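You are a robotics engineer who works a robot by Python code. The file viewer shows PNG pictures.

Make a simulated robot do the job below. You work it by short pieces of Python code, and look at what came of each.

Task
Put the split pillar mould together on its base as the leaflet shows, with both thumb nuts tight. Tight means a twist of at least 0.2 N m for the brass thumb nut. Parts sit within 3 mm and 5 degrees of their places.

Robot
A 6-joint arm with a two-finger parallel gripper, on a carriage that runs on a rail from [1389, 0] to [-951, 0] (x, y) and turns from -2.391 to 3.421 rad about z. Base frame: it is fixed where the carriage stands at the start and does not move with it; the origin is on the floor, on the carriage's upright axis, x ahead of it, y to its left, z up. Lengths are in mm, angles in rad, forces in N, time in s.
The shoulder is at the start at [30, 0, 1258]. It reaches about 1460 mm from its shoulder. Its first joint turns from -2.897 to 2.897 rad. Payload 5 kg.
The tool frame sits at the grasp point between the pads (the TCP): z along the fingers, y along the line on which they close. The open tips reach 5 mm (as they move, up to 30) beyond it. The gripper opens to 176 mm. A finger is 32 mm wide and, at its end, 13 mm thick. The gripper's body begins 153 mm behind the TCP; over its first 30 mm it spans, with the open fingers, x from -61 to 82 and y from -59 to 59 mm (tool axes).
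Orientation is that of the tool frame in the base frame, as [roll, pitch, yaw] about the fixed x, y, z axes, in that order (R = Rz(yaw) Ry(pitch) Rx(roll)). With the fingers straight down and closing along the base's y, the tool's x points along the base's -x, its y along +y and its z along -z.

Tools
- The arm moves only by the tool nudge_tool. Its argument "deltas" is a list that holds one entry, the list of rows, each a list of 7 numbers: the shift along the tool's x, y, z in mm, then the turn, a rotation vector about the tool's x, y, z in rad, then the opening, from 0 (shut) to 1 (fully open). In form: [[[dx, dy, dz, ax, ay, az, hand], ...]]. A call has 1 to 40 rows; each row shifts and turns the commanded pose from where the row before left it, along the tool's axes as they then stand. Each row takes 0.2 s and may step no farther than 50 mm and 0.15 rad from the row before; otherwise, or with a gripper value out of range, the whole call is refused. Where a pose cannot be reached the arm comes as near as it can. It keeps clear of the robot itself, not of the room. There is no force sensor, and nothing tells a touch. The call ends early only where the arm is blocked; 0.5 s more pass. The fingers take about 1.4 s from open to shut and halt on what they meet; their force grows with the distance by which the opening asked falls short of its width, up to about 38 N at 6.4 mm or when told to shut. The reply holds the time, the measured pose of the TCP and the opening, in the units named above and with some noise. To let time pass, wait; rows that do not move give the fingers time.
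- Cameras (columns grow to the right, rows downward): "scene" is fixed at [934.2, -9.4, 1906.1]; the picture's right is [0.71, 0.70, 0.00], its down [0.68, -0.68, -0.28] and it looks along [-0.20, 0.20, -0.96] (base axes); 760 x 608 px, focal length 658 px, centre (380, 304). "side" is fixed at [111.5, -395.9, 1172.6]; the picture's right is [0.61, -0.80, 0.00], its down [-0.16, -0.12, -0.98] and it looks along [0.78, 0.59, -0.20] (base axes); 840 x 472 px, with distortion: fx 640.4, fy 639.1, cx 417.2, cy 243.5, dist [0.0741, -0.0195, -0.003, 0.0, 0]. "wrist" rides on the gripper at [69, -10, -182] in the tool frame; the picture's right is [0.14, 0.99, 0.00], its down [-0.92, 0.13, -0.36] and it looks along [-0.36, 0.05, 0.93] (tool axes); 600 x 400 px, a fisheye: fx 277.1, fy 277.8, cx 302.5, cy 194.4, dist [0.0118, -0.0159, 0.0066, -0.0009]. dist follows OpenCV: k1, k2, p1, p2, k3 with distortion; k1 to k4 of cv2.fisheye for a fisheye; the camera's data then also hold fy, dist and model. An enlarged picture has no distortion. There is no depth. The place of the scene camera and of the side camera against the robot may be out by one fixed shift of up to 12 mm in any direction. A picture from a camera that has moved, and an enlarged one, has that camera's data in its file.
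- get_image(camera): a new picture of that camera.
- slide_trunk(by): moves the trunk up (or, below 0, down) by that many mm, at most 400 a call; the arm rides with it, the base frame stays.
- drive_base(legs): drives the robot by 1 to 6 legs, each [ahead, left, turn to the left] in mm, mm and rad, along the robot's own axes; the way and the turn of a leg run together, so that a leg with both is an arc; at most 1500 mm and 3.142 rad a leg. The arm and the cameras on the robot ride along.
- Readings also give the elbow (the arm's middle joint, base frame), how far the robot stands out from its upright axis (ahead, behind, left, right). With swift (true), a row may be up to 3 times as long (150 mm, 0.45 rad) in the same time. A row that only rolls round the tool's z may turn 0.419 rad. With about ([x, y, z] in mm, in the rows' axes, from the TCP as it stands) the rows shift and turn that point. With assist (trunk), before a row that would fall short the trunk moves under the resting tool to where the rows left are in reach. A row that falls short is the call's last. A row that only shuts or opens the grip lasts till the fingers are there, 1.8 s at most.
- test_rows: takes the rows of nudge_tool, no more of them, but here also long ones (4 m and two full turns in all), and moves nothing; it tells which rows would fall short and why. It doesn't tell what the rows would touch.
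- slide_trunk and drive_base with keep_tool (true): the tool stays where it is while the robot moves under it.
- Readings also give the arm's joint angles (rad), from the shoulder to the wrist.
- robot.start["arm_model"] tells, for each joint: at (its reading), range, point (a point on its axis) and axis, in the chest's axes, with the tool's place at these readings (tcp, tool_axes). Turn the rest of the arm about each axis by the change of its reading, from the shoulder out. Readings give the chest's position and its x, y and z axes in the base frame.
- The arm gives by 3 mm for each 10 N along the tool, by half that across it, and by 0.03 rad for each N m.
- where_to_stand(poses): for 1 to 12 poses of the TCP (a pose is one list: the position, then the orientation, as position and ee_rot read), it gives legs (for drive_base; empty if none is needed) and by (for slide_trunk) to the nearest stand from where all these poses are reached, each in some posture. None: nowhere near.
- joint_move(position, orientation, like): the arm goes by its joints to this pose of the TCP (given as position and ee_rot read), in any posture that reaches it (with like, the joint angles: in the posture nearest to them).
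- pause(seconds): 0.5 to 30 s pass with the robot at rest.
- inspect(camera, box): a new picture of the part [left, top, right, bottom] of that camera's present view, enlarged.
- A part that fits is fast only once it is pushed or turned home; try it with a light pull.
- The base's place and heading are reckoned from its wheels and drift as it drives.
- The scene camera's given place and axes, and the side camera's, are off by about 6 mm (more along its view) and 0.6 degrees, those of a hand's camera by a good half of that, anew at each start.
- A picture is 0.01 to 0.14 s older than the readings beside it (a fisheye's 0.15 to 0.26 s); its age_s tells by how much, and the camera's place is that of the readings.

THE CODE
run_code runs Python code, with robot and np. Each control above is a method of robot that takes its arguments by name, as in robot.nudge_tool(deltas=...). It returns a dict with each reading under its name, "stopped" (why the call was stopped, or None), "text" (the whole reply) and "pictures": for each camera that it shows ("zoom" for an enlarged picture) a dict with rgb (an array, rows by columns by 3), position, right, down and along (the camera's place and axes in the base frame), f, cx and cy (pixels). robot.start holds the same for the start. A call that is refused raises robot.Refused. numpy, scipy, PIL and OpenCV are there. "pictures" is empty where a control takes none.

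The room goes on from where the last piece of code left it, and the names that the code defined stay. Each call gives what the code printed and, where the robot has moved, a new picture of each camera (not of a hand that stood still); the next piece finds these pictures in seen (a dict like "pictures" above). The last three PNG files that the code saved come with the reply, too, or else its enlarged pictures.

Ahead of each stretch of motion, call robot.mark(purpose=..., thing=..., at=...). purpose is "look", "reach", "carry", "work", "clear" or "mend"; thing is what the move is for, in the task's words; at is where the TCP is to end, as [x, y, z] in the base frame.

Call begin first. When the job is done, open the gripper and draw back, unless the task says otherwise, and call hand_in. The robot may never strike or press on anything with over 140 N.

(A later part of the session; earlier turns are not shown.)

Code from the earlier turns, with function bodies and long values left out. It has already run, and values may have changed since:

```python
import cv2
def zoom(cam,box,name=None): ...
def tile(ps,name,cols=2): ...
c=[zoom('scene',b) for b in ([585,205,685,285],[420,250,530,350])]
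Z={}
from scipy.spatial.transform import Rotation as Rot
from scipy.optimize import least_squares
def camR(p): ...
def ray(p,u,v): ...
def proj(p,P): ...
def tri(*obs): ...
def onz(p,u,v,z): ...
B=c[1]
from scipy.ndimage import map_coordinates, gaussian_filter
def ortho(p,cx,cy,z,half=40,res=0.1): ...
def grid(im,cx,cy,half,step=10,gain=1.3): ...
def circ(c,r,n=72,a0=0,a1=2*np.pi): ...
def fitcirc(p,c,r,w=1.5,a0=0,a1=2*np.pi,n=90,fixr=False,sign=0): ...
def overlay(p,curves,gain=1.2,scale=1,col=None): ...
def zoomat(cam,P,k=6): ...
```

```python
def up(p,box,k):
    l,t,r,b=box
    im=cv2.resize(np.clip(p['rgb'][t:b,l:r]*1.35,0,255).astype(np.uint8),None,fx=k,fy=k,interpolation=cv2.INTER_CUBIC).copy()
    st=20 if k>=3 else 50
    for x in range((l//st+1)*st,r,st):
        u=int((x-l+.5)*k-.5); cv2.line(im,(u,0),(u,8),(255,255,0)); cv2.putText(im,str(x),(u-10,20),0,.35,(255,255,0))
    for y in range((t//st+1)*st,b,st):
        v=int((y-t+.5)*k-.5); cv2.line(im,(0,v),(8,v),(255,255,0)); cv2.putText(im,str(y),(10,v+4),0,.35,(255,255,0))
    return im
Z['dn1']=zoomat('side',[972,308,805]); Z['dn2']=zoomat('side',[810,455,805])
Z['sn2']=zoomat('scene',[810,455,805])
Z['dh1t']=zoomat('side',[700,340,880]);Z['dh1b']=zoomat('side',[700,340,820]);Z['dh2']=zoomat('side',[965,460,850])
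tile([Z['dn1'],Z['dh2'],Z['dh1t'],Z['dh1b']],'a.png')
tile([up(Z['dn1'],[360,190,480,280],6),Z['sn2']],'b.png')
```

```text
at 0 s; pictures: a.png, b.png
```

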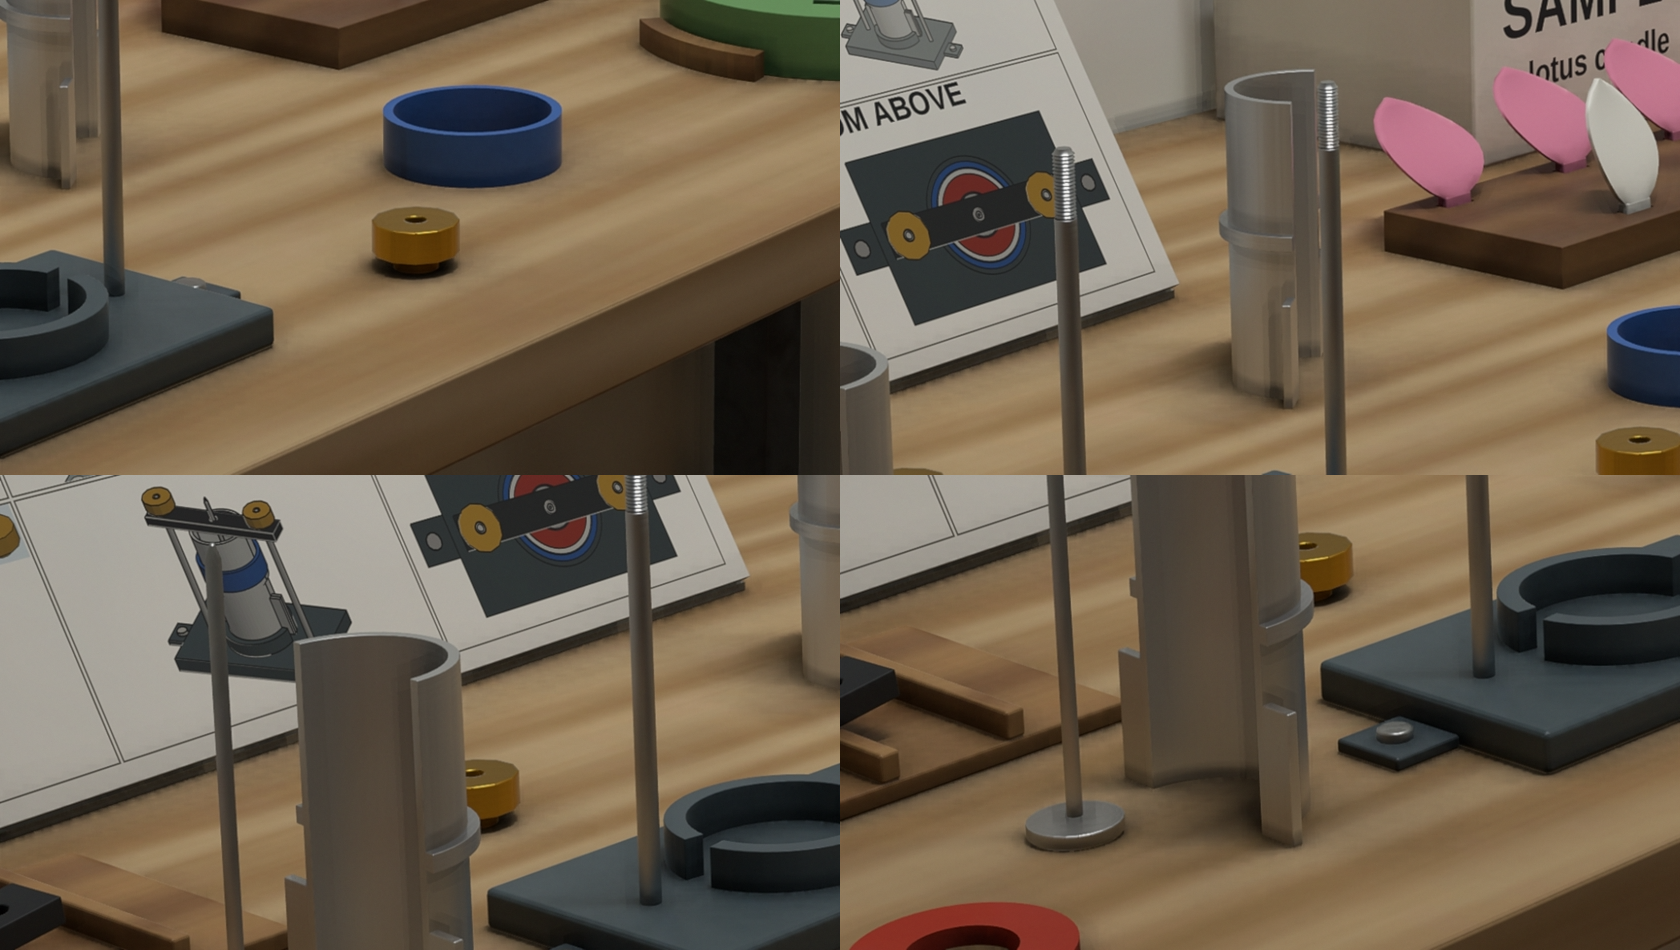

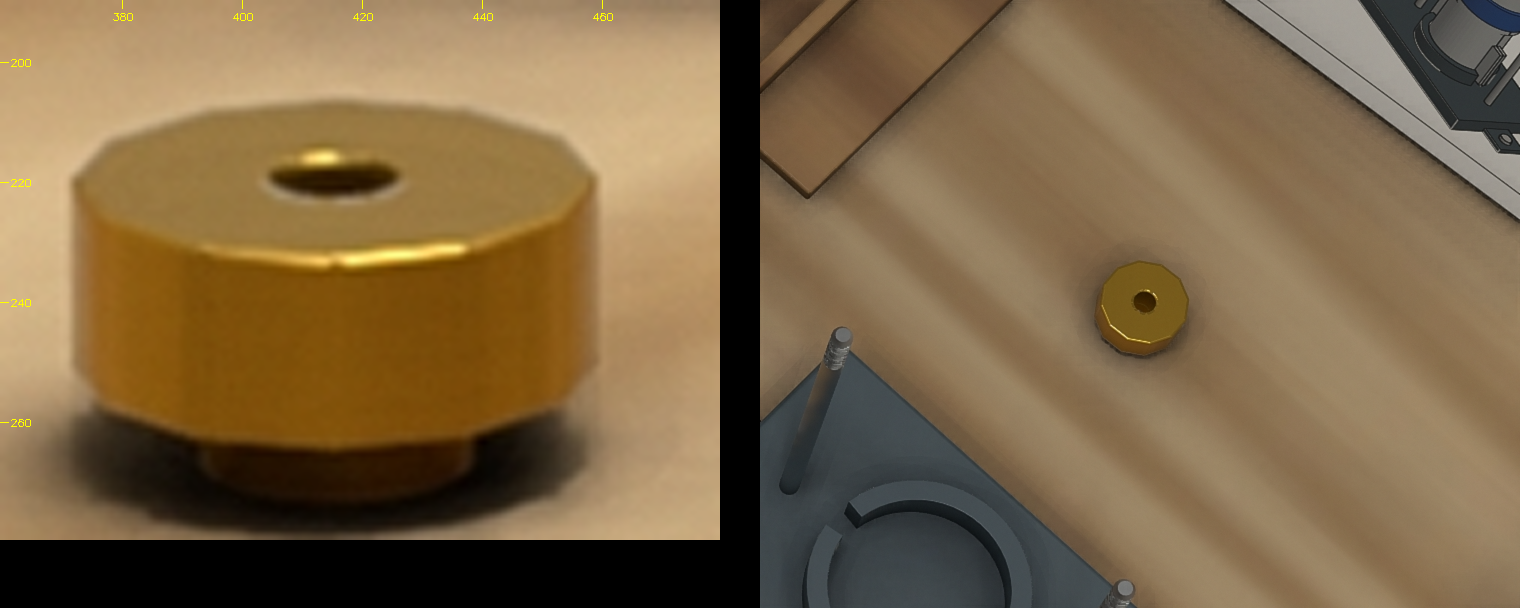

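```python
def atxy(p,u,v,xy):
    o,d=ray(p,u,v); t=np.dot(np.array(xy)-o[:2],d[:2])/np.dot(d[:2],d[:2]); return o+t*d
print('h1 near corner', tri((Z['s1'],389,346),(Z['dh1t'],417,679-475)))
print('h1 far corner', tri((Z['s1'],520,235),(Z['dh1t'],298,642-475)))
print('h2 near corner', tri((Z['s3'],425,912-608),(Z['dh2'],1290-840,104)))
print('h2 far corner', tri((Z['s3'],608,941-608),(Z['dh2'],1314-840,71)))
print('h1 tab top', tri((Z['s1'],354,455),(Z['dh1b'],1292-840,713-475)))
print('h1 tab bot', tri((Z['s1'],349,496),(Z['dh1b'],1297-840,846-475)))
print('h2 tab top', tri((Z['s3'],311,968-608),(Z['dh2'],1288-840,306)))
print('h2 tab bot', tri((Z['s3'],277,1000-608),(Z['dh2'],1291-840,407)))
print('h1 collar top', tri((Z['s1'],373,411),(Z['dh1b'],1265-840,628-475)))
print('nutB',tri((Z['sn2'],1145-760,301),(Z['dh1t'],475,773-475)))
nA,_=tri((Z['s4'],904-760,864-608),(Z['dn1'],415.5,219));print('nutA',nA,_)
d=np.array([.7805,.5939]);d=nA[:2]-Z['dn1']['position'][:2];d/=np.linalg.norm(d)
print('nut knob top',atxy(Z['dn1'],416,233,nA[:2]-12.5*d),'knob bottom',atxy(Z['dn1'],416,264,nA[:2]-12.5*d),'boss bottom',atxy(Z['dn1'],416,273.5,nA[:2]-6.5*d))
rc,_=tri((Z['s4'],1297-760,967-608),(Z['dn1'],472.5,110));print('ring',rc,_)
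d=rc[:2]-Z['dn1']['position'][:2];d/=np.linalg.norm(d)
print('ring top',atxy(Z['dn1'],472,133,rc[:2]-29.5*d),'bot',atxy(Z['dn1'],472,187,rc[:2]-29.5*d))
print('socket top',tri((B,1085-760,222),(Z['db'],339,297)),tri((B,1245-760,361),(Z['db'],490,241)))
print('base corner', tri((B,866-760,257),(Z['db'],354,424)),tri((B,864-760,264),(Z['db'],354,463)))
g=np.array([594.1,315.5]);d=g-Z['d3']['position'][:2];d/=np.linalg.norm(d)
print('gasket',atxy(Z['d3'],565,912-475,g-25.6*d),atxy(Z['d3'],566,927-475,g-25.6*d))
g=np.array([658.4,360.2]);d=g-Z['d3']['position'][:2];d/=np.linalg.norm(d)
print('pinfoot',atxy(Z['dh1b'],1075-840,836-475,g-11.7*d),atxy(Z['dh1b'],1075-840,851-475,g-11.7*d))
print('thread',atxy(Z['dh2'],1064-840,147,[774.5,339]),atxy(Z['dh2'],1066-840,219,[774.5,339]))
print('bar corners',tri((Z['s2'],1137-760,337),(Z['d3'],505,620-475)),tri((Z['s2'],1177-760,293),(Z['d3'],461,610-475)))
tile([grid(ortho(Z['s1'],700,340,895,half=40),700,340,40),grid(ortho(Z['s3'],965,460,895,half=40),965,460,40)],'a.png')
```

```text
h1 near corner (array([686.24, 321.01, 895.11]), [0.3, 0.3])
h1 far corner (array([689.03, 369.82, 894.82]), [0.4, 0.4])
h2 near corner (array([973.5 , 452.94, 893.27]), [0.1, 0.1])
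h2 far corner (array([1012.93,  480.51,  893.33]), [0.0, 0.0])
h1 tab top (array([686.66, 310.73, 830.87]), [0.2, 0.2])
h1 tab bot (array([686.5 , 310.82, 796.41]), [0.4, 0.4])
h2 tab top (array([963.79, 446.7 , 829.83]), [0.0, 0.0])
h2 tab bot (array([963.93, 446.68, 796.2 ]), [0.1, 0.1])
h1 collar top (array([685.84, 318.07, 851.19]), [0.4, 0.4])
nutB (array([811.26, 453.89, 810.79]), [0.3, 0.3])
nutA [972.02 308.29 810.54] [0.3, 0.3]
nut knob top [962.24 300.51 810.31] knob bottom [962.2  300.56 800.61] boss bottom [966.83 304.37 795.58]
ring [1067.39  361.82  812.79] [0.3, 0.3]
ring top [1044.    343.85  813.86] bot [1043.95  343.9   795.73]
socket top (array([795.98, 342.06, 820.03]), [0.0, 0.0]) (array([855.77, 343.84, 819.28]), [0.1, 0.1])
base corner (array([756.37, 294.61, 807.29]), [0.6, 0.6]) (array([755.99, 295.23, 796.83]), [0.2, 0.2])
gasket [578.66 295.04 800.96] [578.66 295.04 796.92]
pinfoot [651.08 351.06 800.74] [650.91 351.18 796.87]
thread [774.51 338.99 934.79] [774.39 339.1  915.54]
bar corners (array([661.64, 437.61, 821.24]), [0.2, 0.2]) (array([660.  , 456.87, 820.44]), [0.4, 0.4])
at 0 s; pictures: a.png
```

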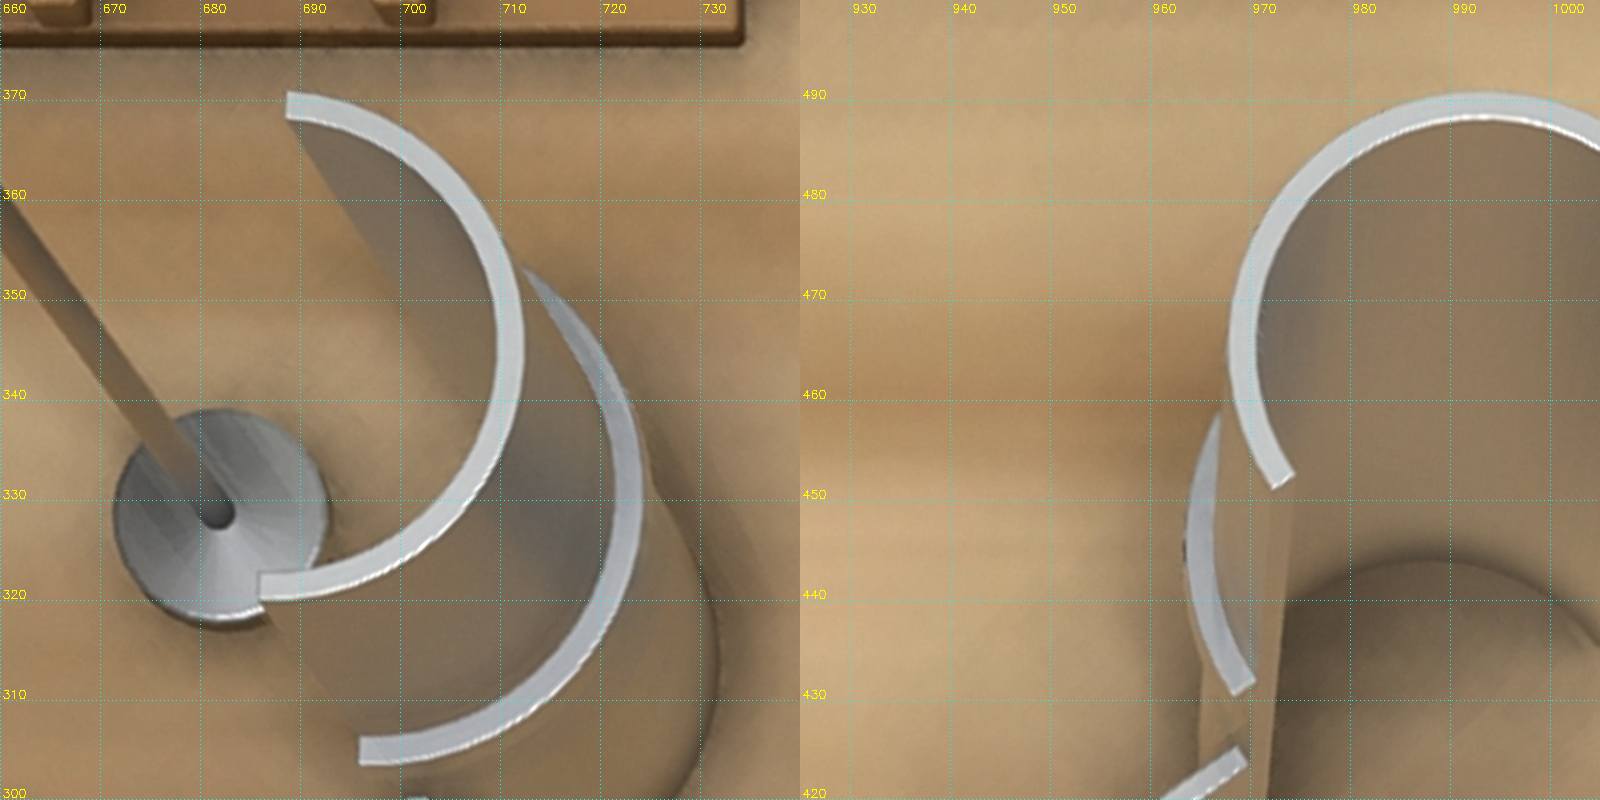

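```python
F0=zoom('side',[500,0,840,210])
F1=zoom('side',[530,70,700,210])
W0=zoom('wrist',[60,140,210,300]);W1=zoom('wrist',[390,170,540,330])
print({a:b for a,b in W0.items() if a!='rgb'})
tile([F0,F1,W0,W1],'a.png')
for P in ([594,315,825],[1067,362,825],[1067,362,990],[993,467,905],[993,467,1060],[824,339,1090]):
    print(P,robot.where_to_stand(poses=[P+[np.pi,0,np.pi]])['text'])
```

```text
{'position': array([ 616.3, -280.5, 1289.2]), 'right': array([-0.14,  0.99,  0.  ]), 'down': array([0.92, 0.13, 0.36]), 'along': array([ 0.36,  0.05, -0.93]), 'f': 637.6, 'cx': 821.4, 'cy': 208.3, 'age_s': 0.229}
[594, 315, 825] legs: []
by: 0.0
[1067, 362, 825] legs: [[225.2, -0.1, 0.0]]
by: 0.0
[1067, 362, 990] legs: [[225.2, -0.1, 0.0]]
by: 0.0
[993, 467, 905] legs: [[225.2, -0.1, 0.0]]
by: 0.0
[993, 467, 1060] legs: [[225.2, -0.1, 0.0]]
by: 0.0
[824, 339, 1090] legs: []
by: 0.0
at 0 s; pictures: scene, wrist, side, a.png
```

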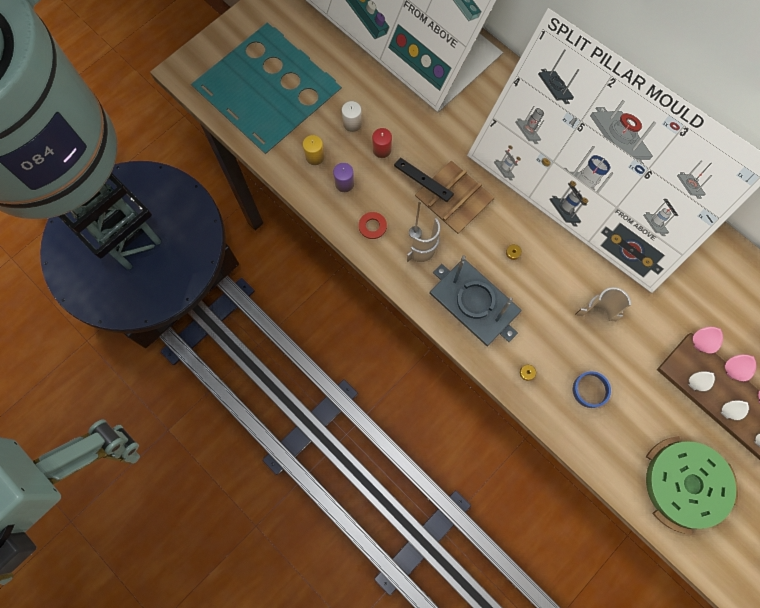

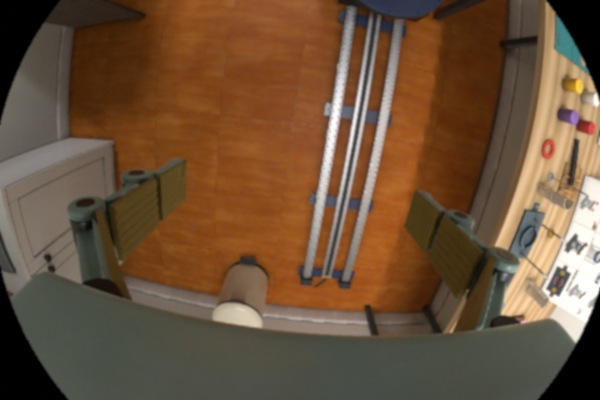

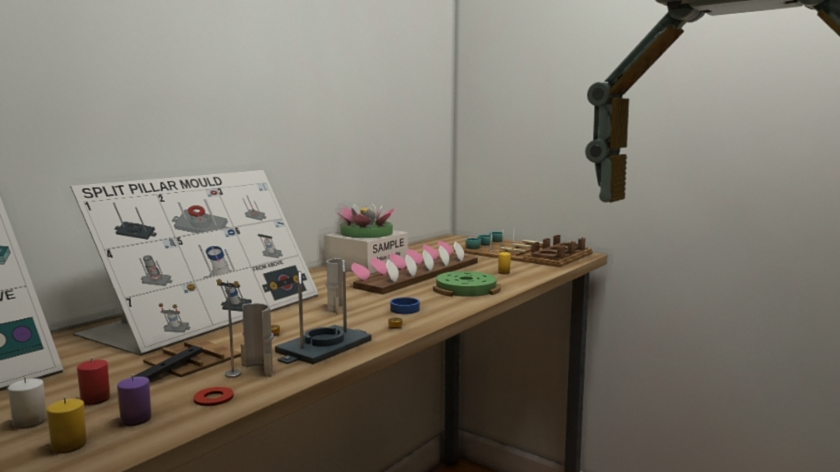

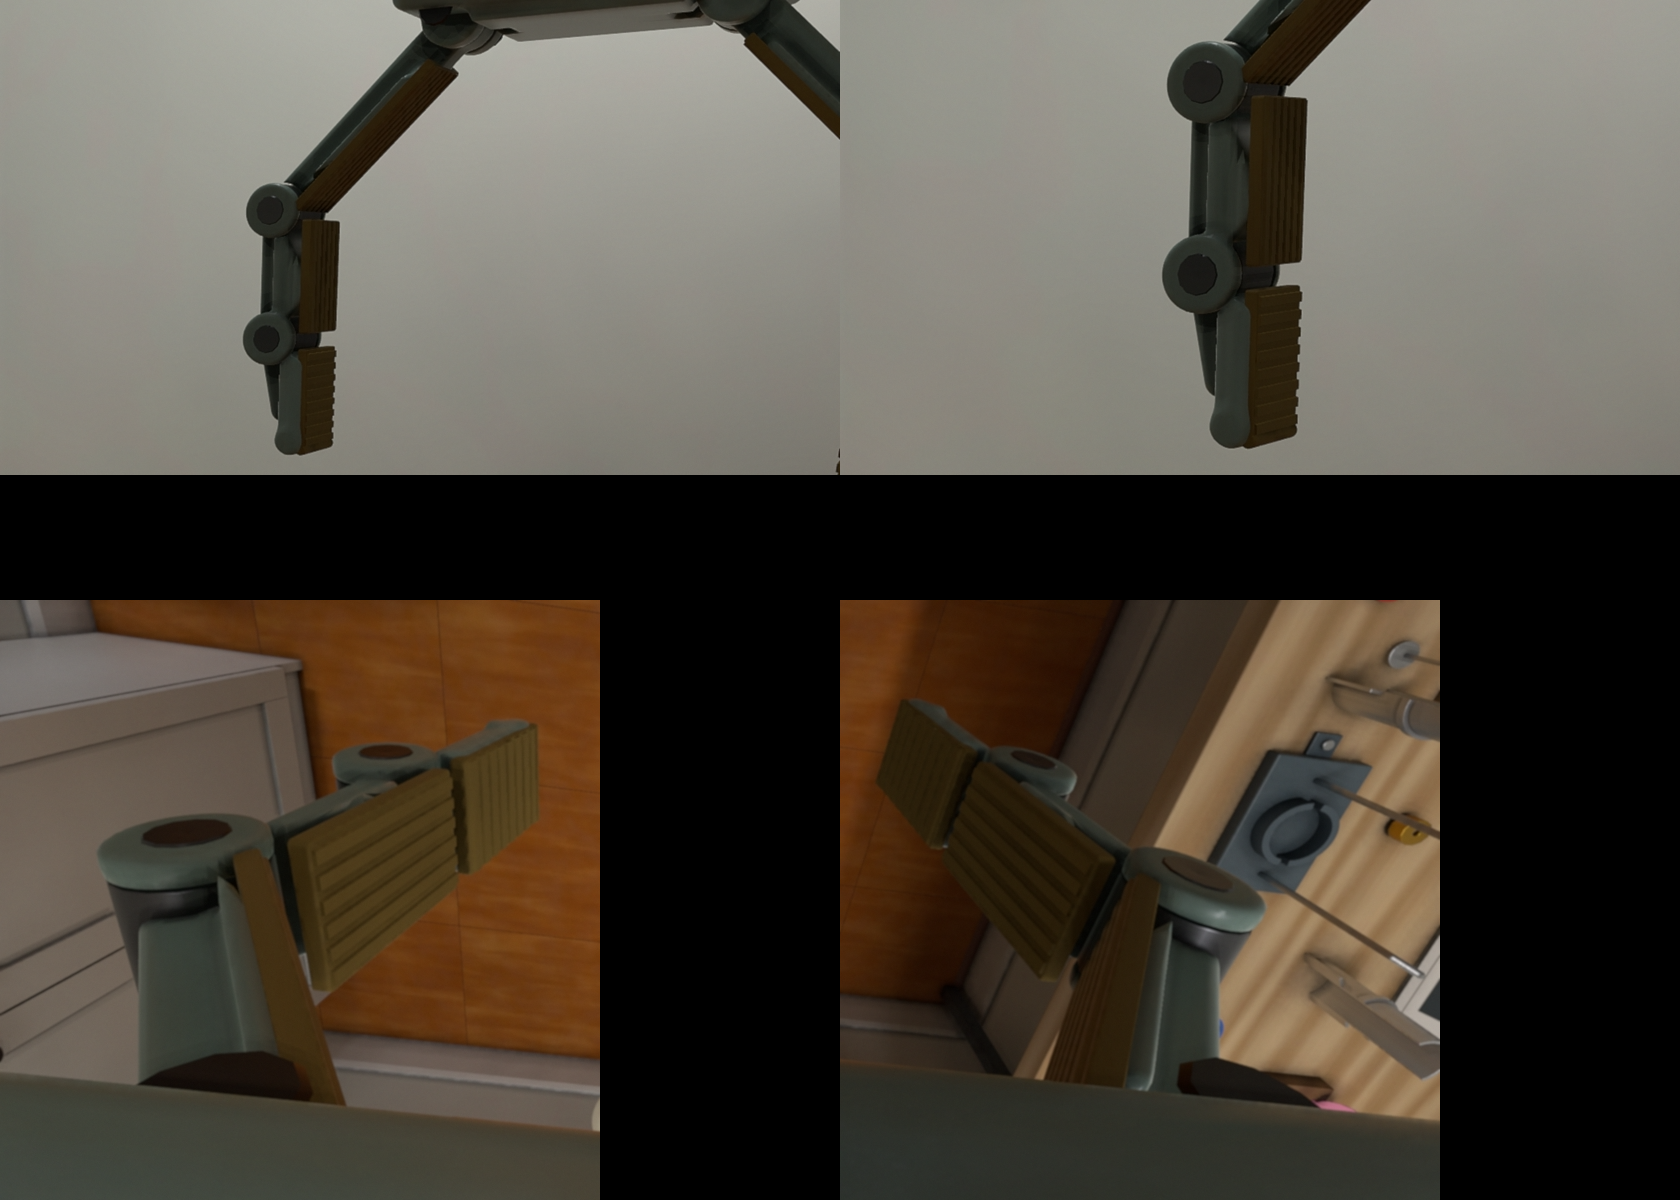

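```python
from scipy.spatial.transform import Slerp
R0=Rot.from_matrix(np.diag([-1.,1,-1]))
def down(yaw=0.): return Rot.from_euler('z',yaw)*R0
class S: pass
S.p=np.array([685.4,-271.3,1107.4]);S.R=down(0);S.h=1.0;S.last=robot.start;S.log=[]
def rows_from(poses,p=None,R=None):
    p=S.p.copy() if p is None else p;R=S.R if R is None else R;rows=[]
    for q,Q,h in poses:
        rows.append([*map(float,R.inv().apply(q-p)),*map(float,(R.inv()*Q).as_rotvec()),float(np.clip(h,0,1))]);p=np.array(q,float);R=Q
    return rows
def line(p,R=None,w=None,step=30,rstep=0.12,start=None,ease=True,nmin=1):
    p0,Ra,h0=start if start else (S.p,S.R,S.h)
    p=np.array(p,float);R=Ra if R is None else R;h=h0 if w is None else w/176.
    rv=(Ra.inv()*R).as_rotvec();k=1.5 if ease else 1
    n=max(nmin,int(np.ceil(k*max(np.linalg.norm(p-p0)/step,np.linalg.norm(rv)/rstep)-1e-6)))
    out=[]
    for i in range(1,n+1):
        t=i/n;s=t*t*(3-2*t) if ease else t
        out.append((p0+(p-p0)*s,Ra*Rot.from_rotvec(rv*s),h0+(h-h0)*s))
    return out
print(robot.test_rows(deltas=[rows_from([(np.array(P,float),down(y),.5) for P,y in (([824,339,1107],0),([1067,362,1000],0),([1067,362,825],0))])])['text'])
print(robot.test_rows(deltas=[rows_from([(np.array(P,float),down(y),.5) for P,y in (([824,339,1107],0),([993,467,1080],-.9),([993,467,900],-.9))])])['text'])
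print(robot.test_rows(deltas=[rows_from([(np.array(P,float),down(y),.5) for P,y in (([824,339,1107],0),([972,308,1000],0),([972,308,825],0))])])['text'])
```

```text
every row is in reach
every row is in reach
every row is in reach
at 0 s; pictures: scene, wrist, side
```

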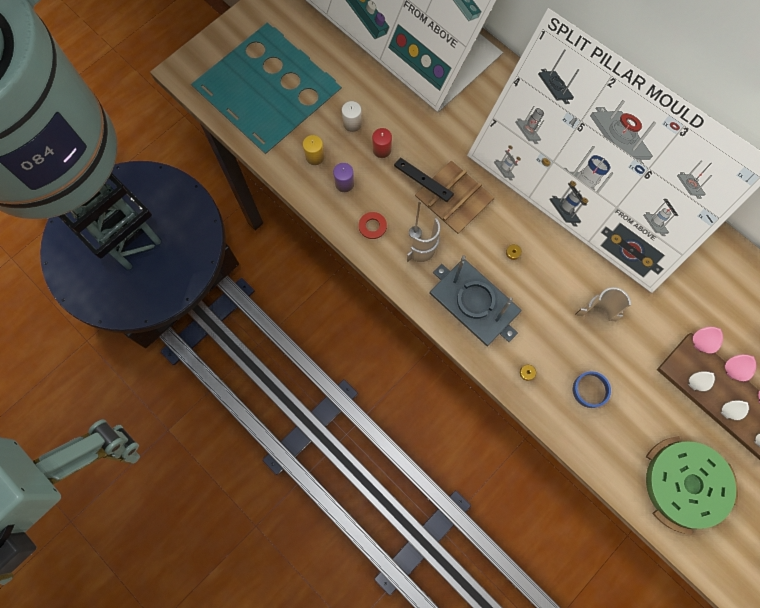

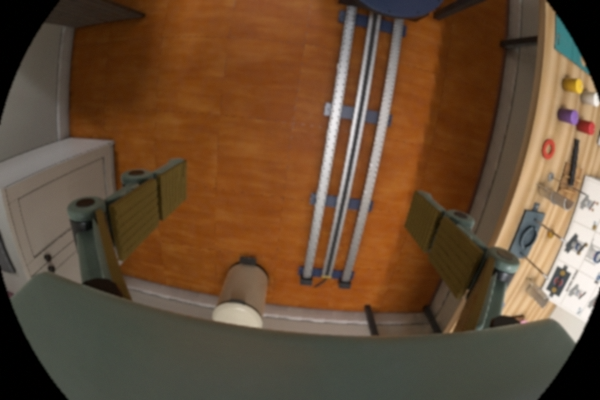

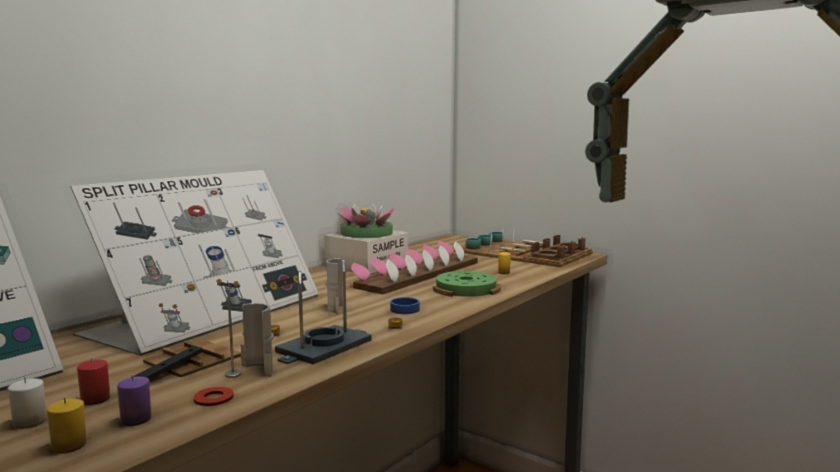

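```python
def run(poses,verbose=True,**kw):
    out=None
    while poses:
        ch,poses=poses[:40],poses[40:]
        out=robot.nudge_tool(deltas=[rows_from(ch)],**kw)
        S.p,S.R,S.h=np.array(ch[-1][0],float),ch[-1][1],ch[-1][2];S.last=out
        if out['stopped']: print('STOPPED',out['stopped'],out['text']);break
    if verbose: rep(out)
    return out
def meas(o=None):
    o=o or S.last;return np.array(o['position'],float),Rot.from_euler('xyz',o['ee_rot'])
def rep(o):
    p,R=meas(o)
    print('t',o['clock'],'pos',p,'err',p-S.p,'roterr(mrad)',1000*(R*S.R.inv()).as_rotvec(),'w',o['width'],'j',o['joint angles'])
START={'side':F1,'side0':F0,'w0':W0,'w1':W1}
START['wa']=zoom('wrist',[510,120,590,200]);START['wb']=zoom('wrist',[495,190,575,280])
START['scene']=zoom('scene',[30,385,156,486])
robot.mark(purpose='reach',thing='red gasket',at=[594,315,822])
o=run(line([594,315,950],w=72,step=48))
print(o['text'])
```

```text
t 4.8 pos [593.4 314.2 948.8] err [-0.6 -0.8 -1.2] roterr(mrad) [-5.59 -2.   -0.6 ] w 72.3 j [-0.511, 0.719, 0.0, 2.117, -0.016, 0.307, 0.529]
clock: 4.8
position: [593.4, 314.2, 948.8]
ee_rot: [-3.136, 0.002, 3.141]
width: 72.3
joint angles: [-0.511, 0.719, 0.0, 2.117, -0.016, 0.307, 0.529]
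elbow: [432.2, 225.1, 1718.3]
joints allow a turn about the tool's z of: [2.443, -3.491]
trunk travel left (down, up): [-225.0, 125.0]
robot x, y, heading: [-1.4, 0.0, 0.002]
stands out: [1619.0, 1181.0, 382.0, 247.0]
chest position: [-0.0, 0.3, 1257.4]
chest axes: [[1.0, 0.0, 0.0], [0.0, 1.0, 0.0001], [0.0, -0.0001, 1.0]]
at 5 s; pictures: scene, wrist, side, 047_zoom.png, 048_zoom.png, 049_zoom.png
```

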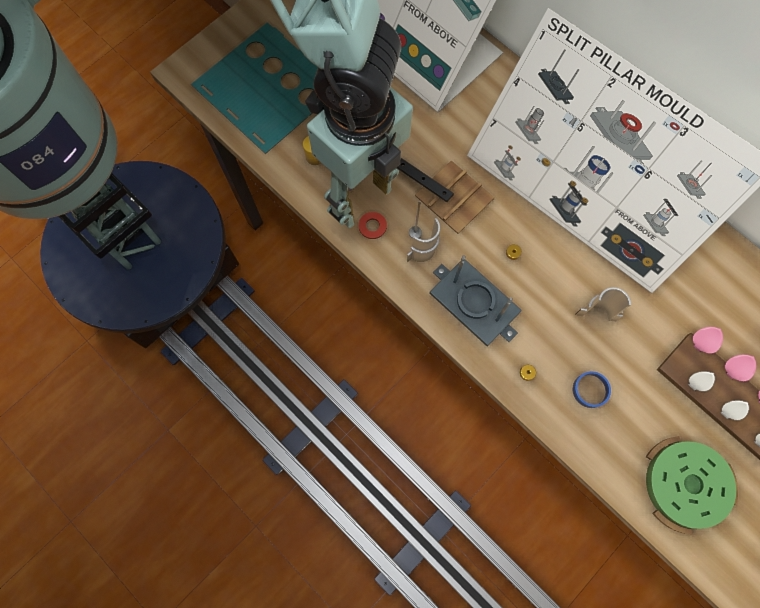

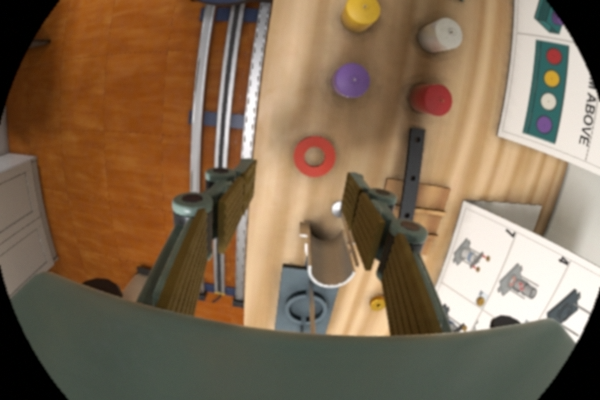

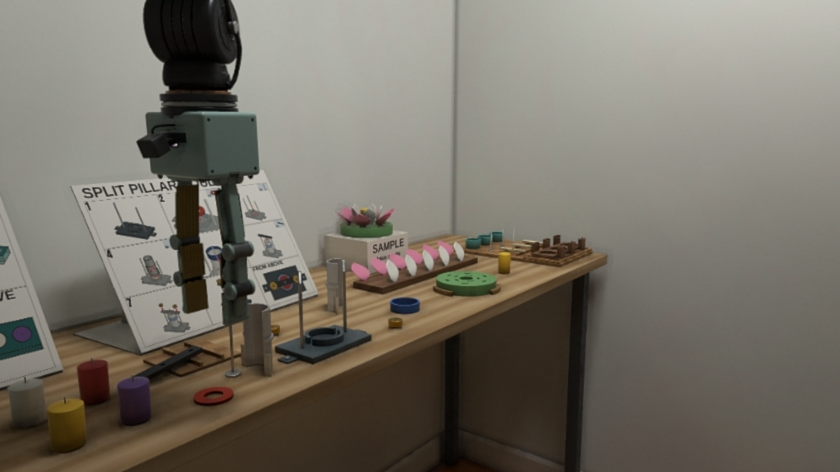

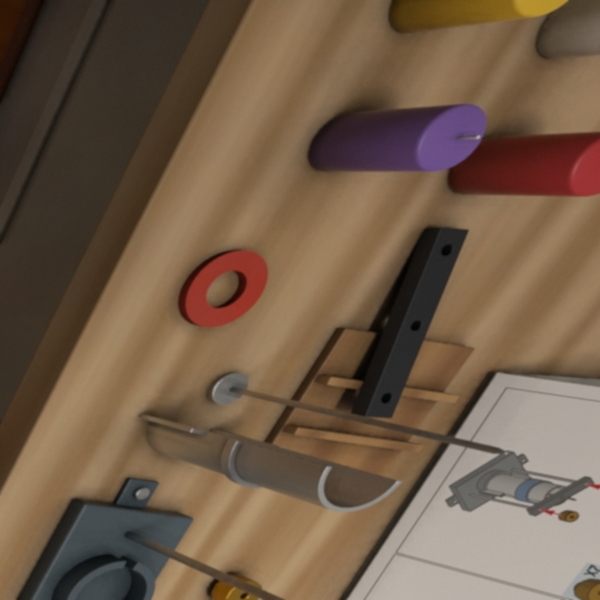

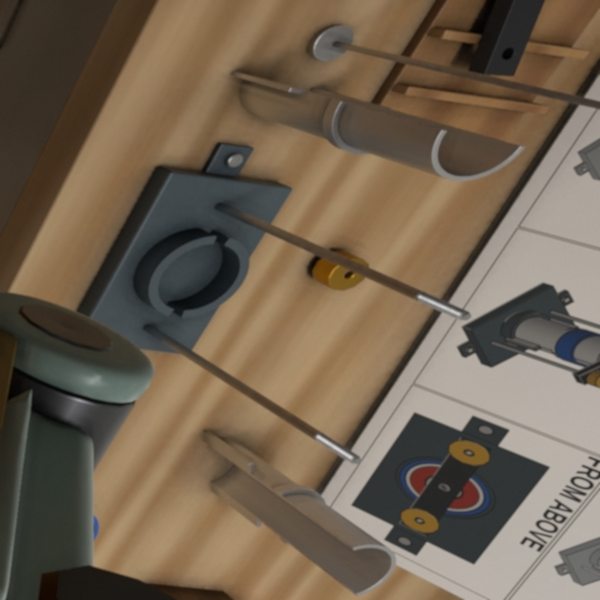

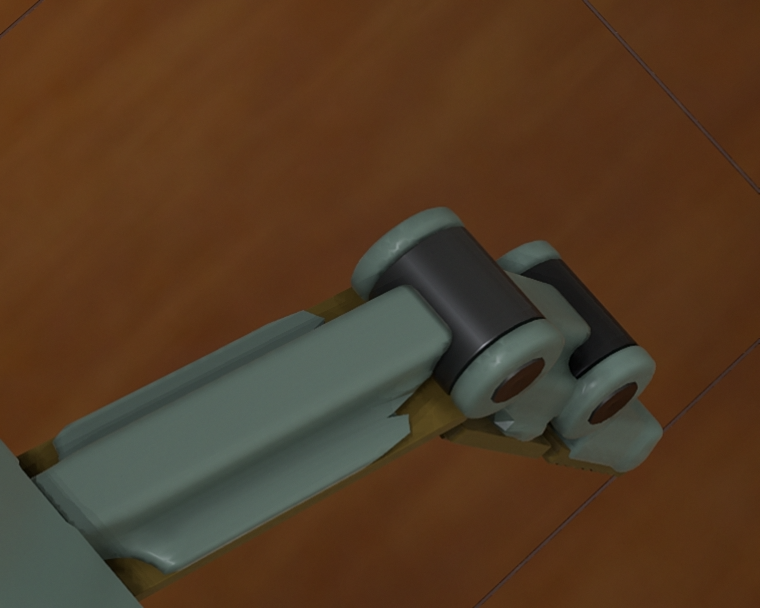

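```python
H1={}
def snap(cam,box):
    r=robot.inspect(camera=cam,box=[int(round(b)) for b in box]);p=r['pictures']['zoom']
    src=r if 'position' in r else S.last
    p['tp'],p['tR']=meas(src);p['w']=src['width'];p['cam']=cam
    return p
r=robot.inspect(camera='side',box=[145,225,285,335]);print(r.keys())
H1['side']=snap('side',[145,225,285,335])
H1['scene']=snap('scene',[300,140,426,241])
H1['wl']=snap('wrist',[170,140,270,240]);H1['wr']=snap('wrist',[335,160,435,260]);H1['wg']=snap('wrist',[270,110,360,200]);H1['wb']=snap('wrist',[265,210,395,340]);H1['wbar']=snap('wrist',[355,110,475,230])
print(H1['wl']['tp'],H1['wl']['w'],H1['wl']['position'])
tile([up(H1['side'],[240,0,640,475],2),up(H1['scene'],[150,150,650,600],2)],'a.png')
tile([H1['wl'],H1['wr'],H1['wg'],H1['wb'],H1['wbar']],'b.png',3)
```

```text
dict_keys(['stopped', 'text', '4.32 times; it has an f, cx and cy of its own', 'pictures'])
[593.4 314.2 948.8] 72.3 [ 524.5  307.3 1131.6]
at 5 s; pictures: a.png, b.png
```

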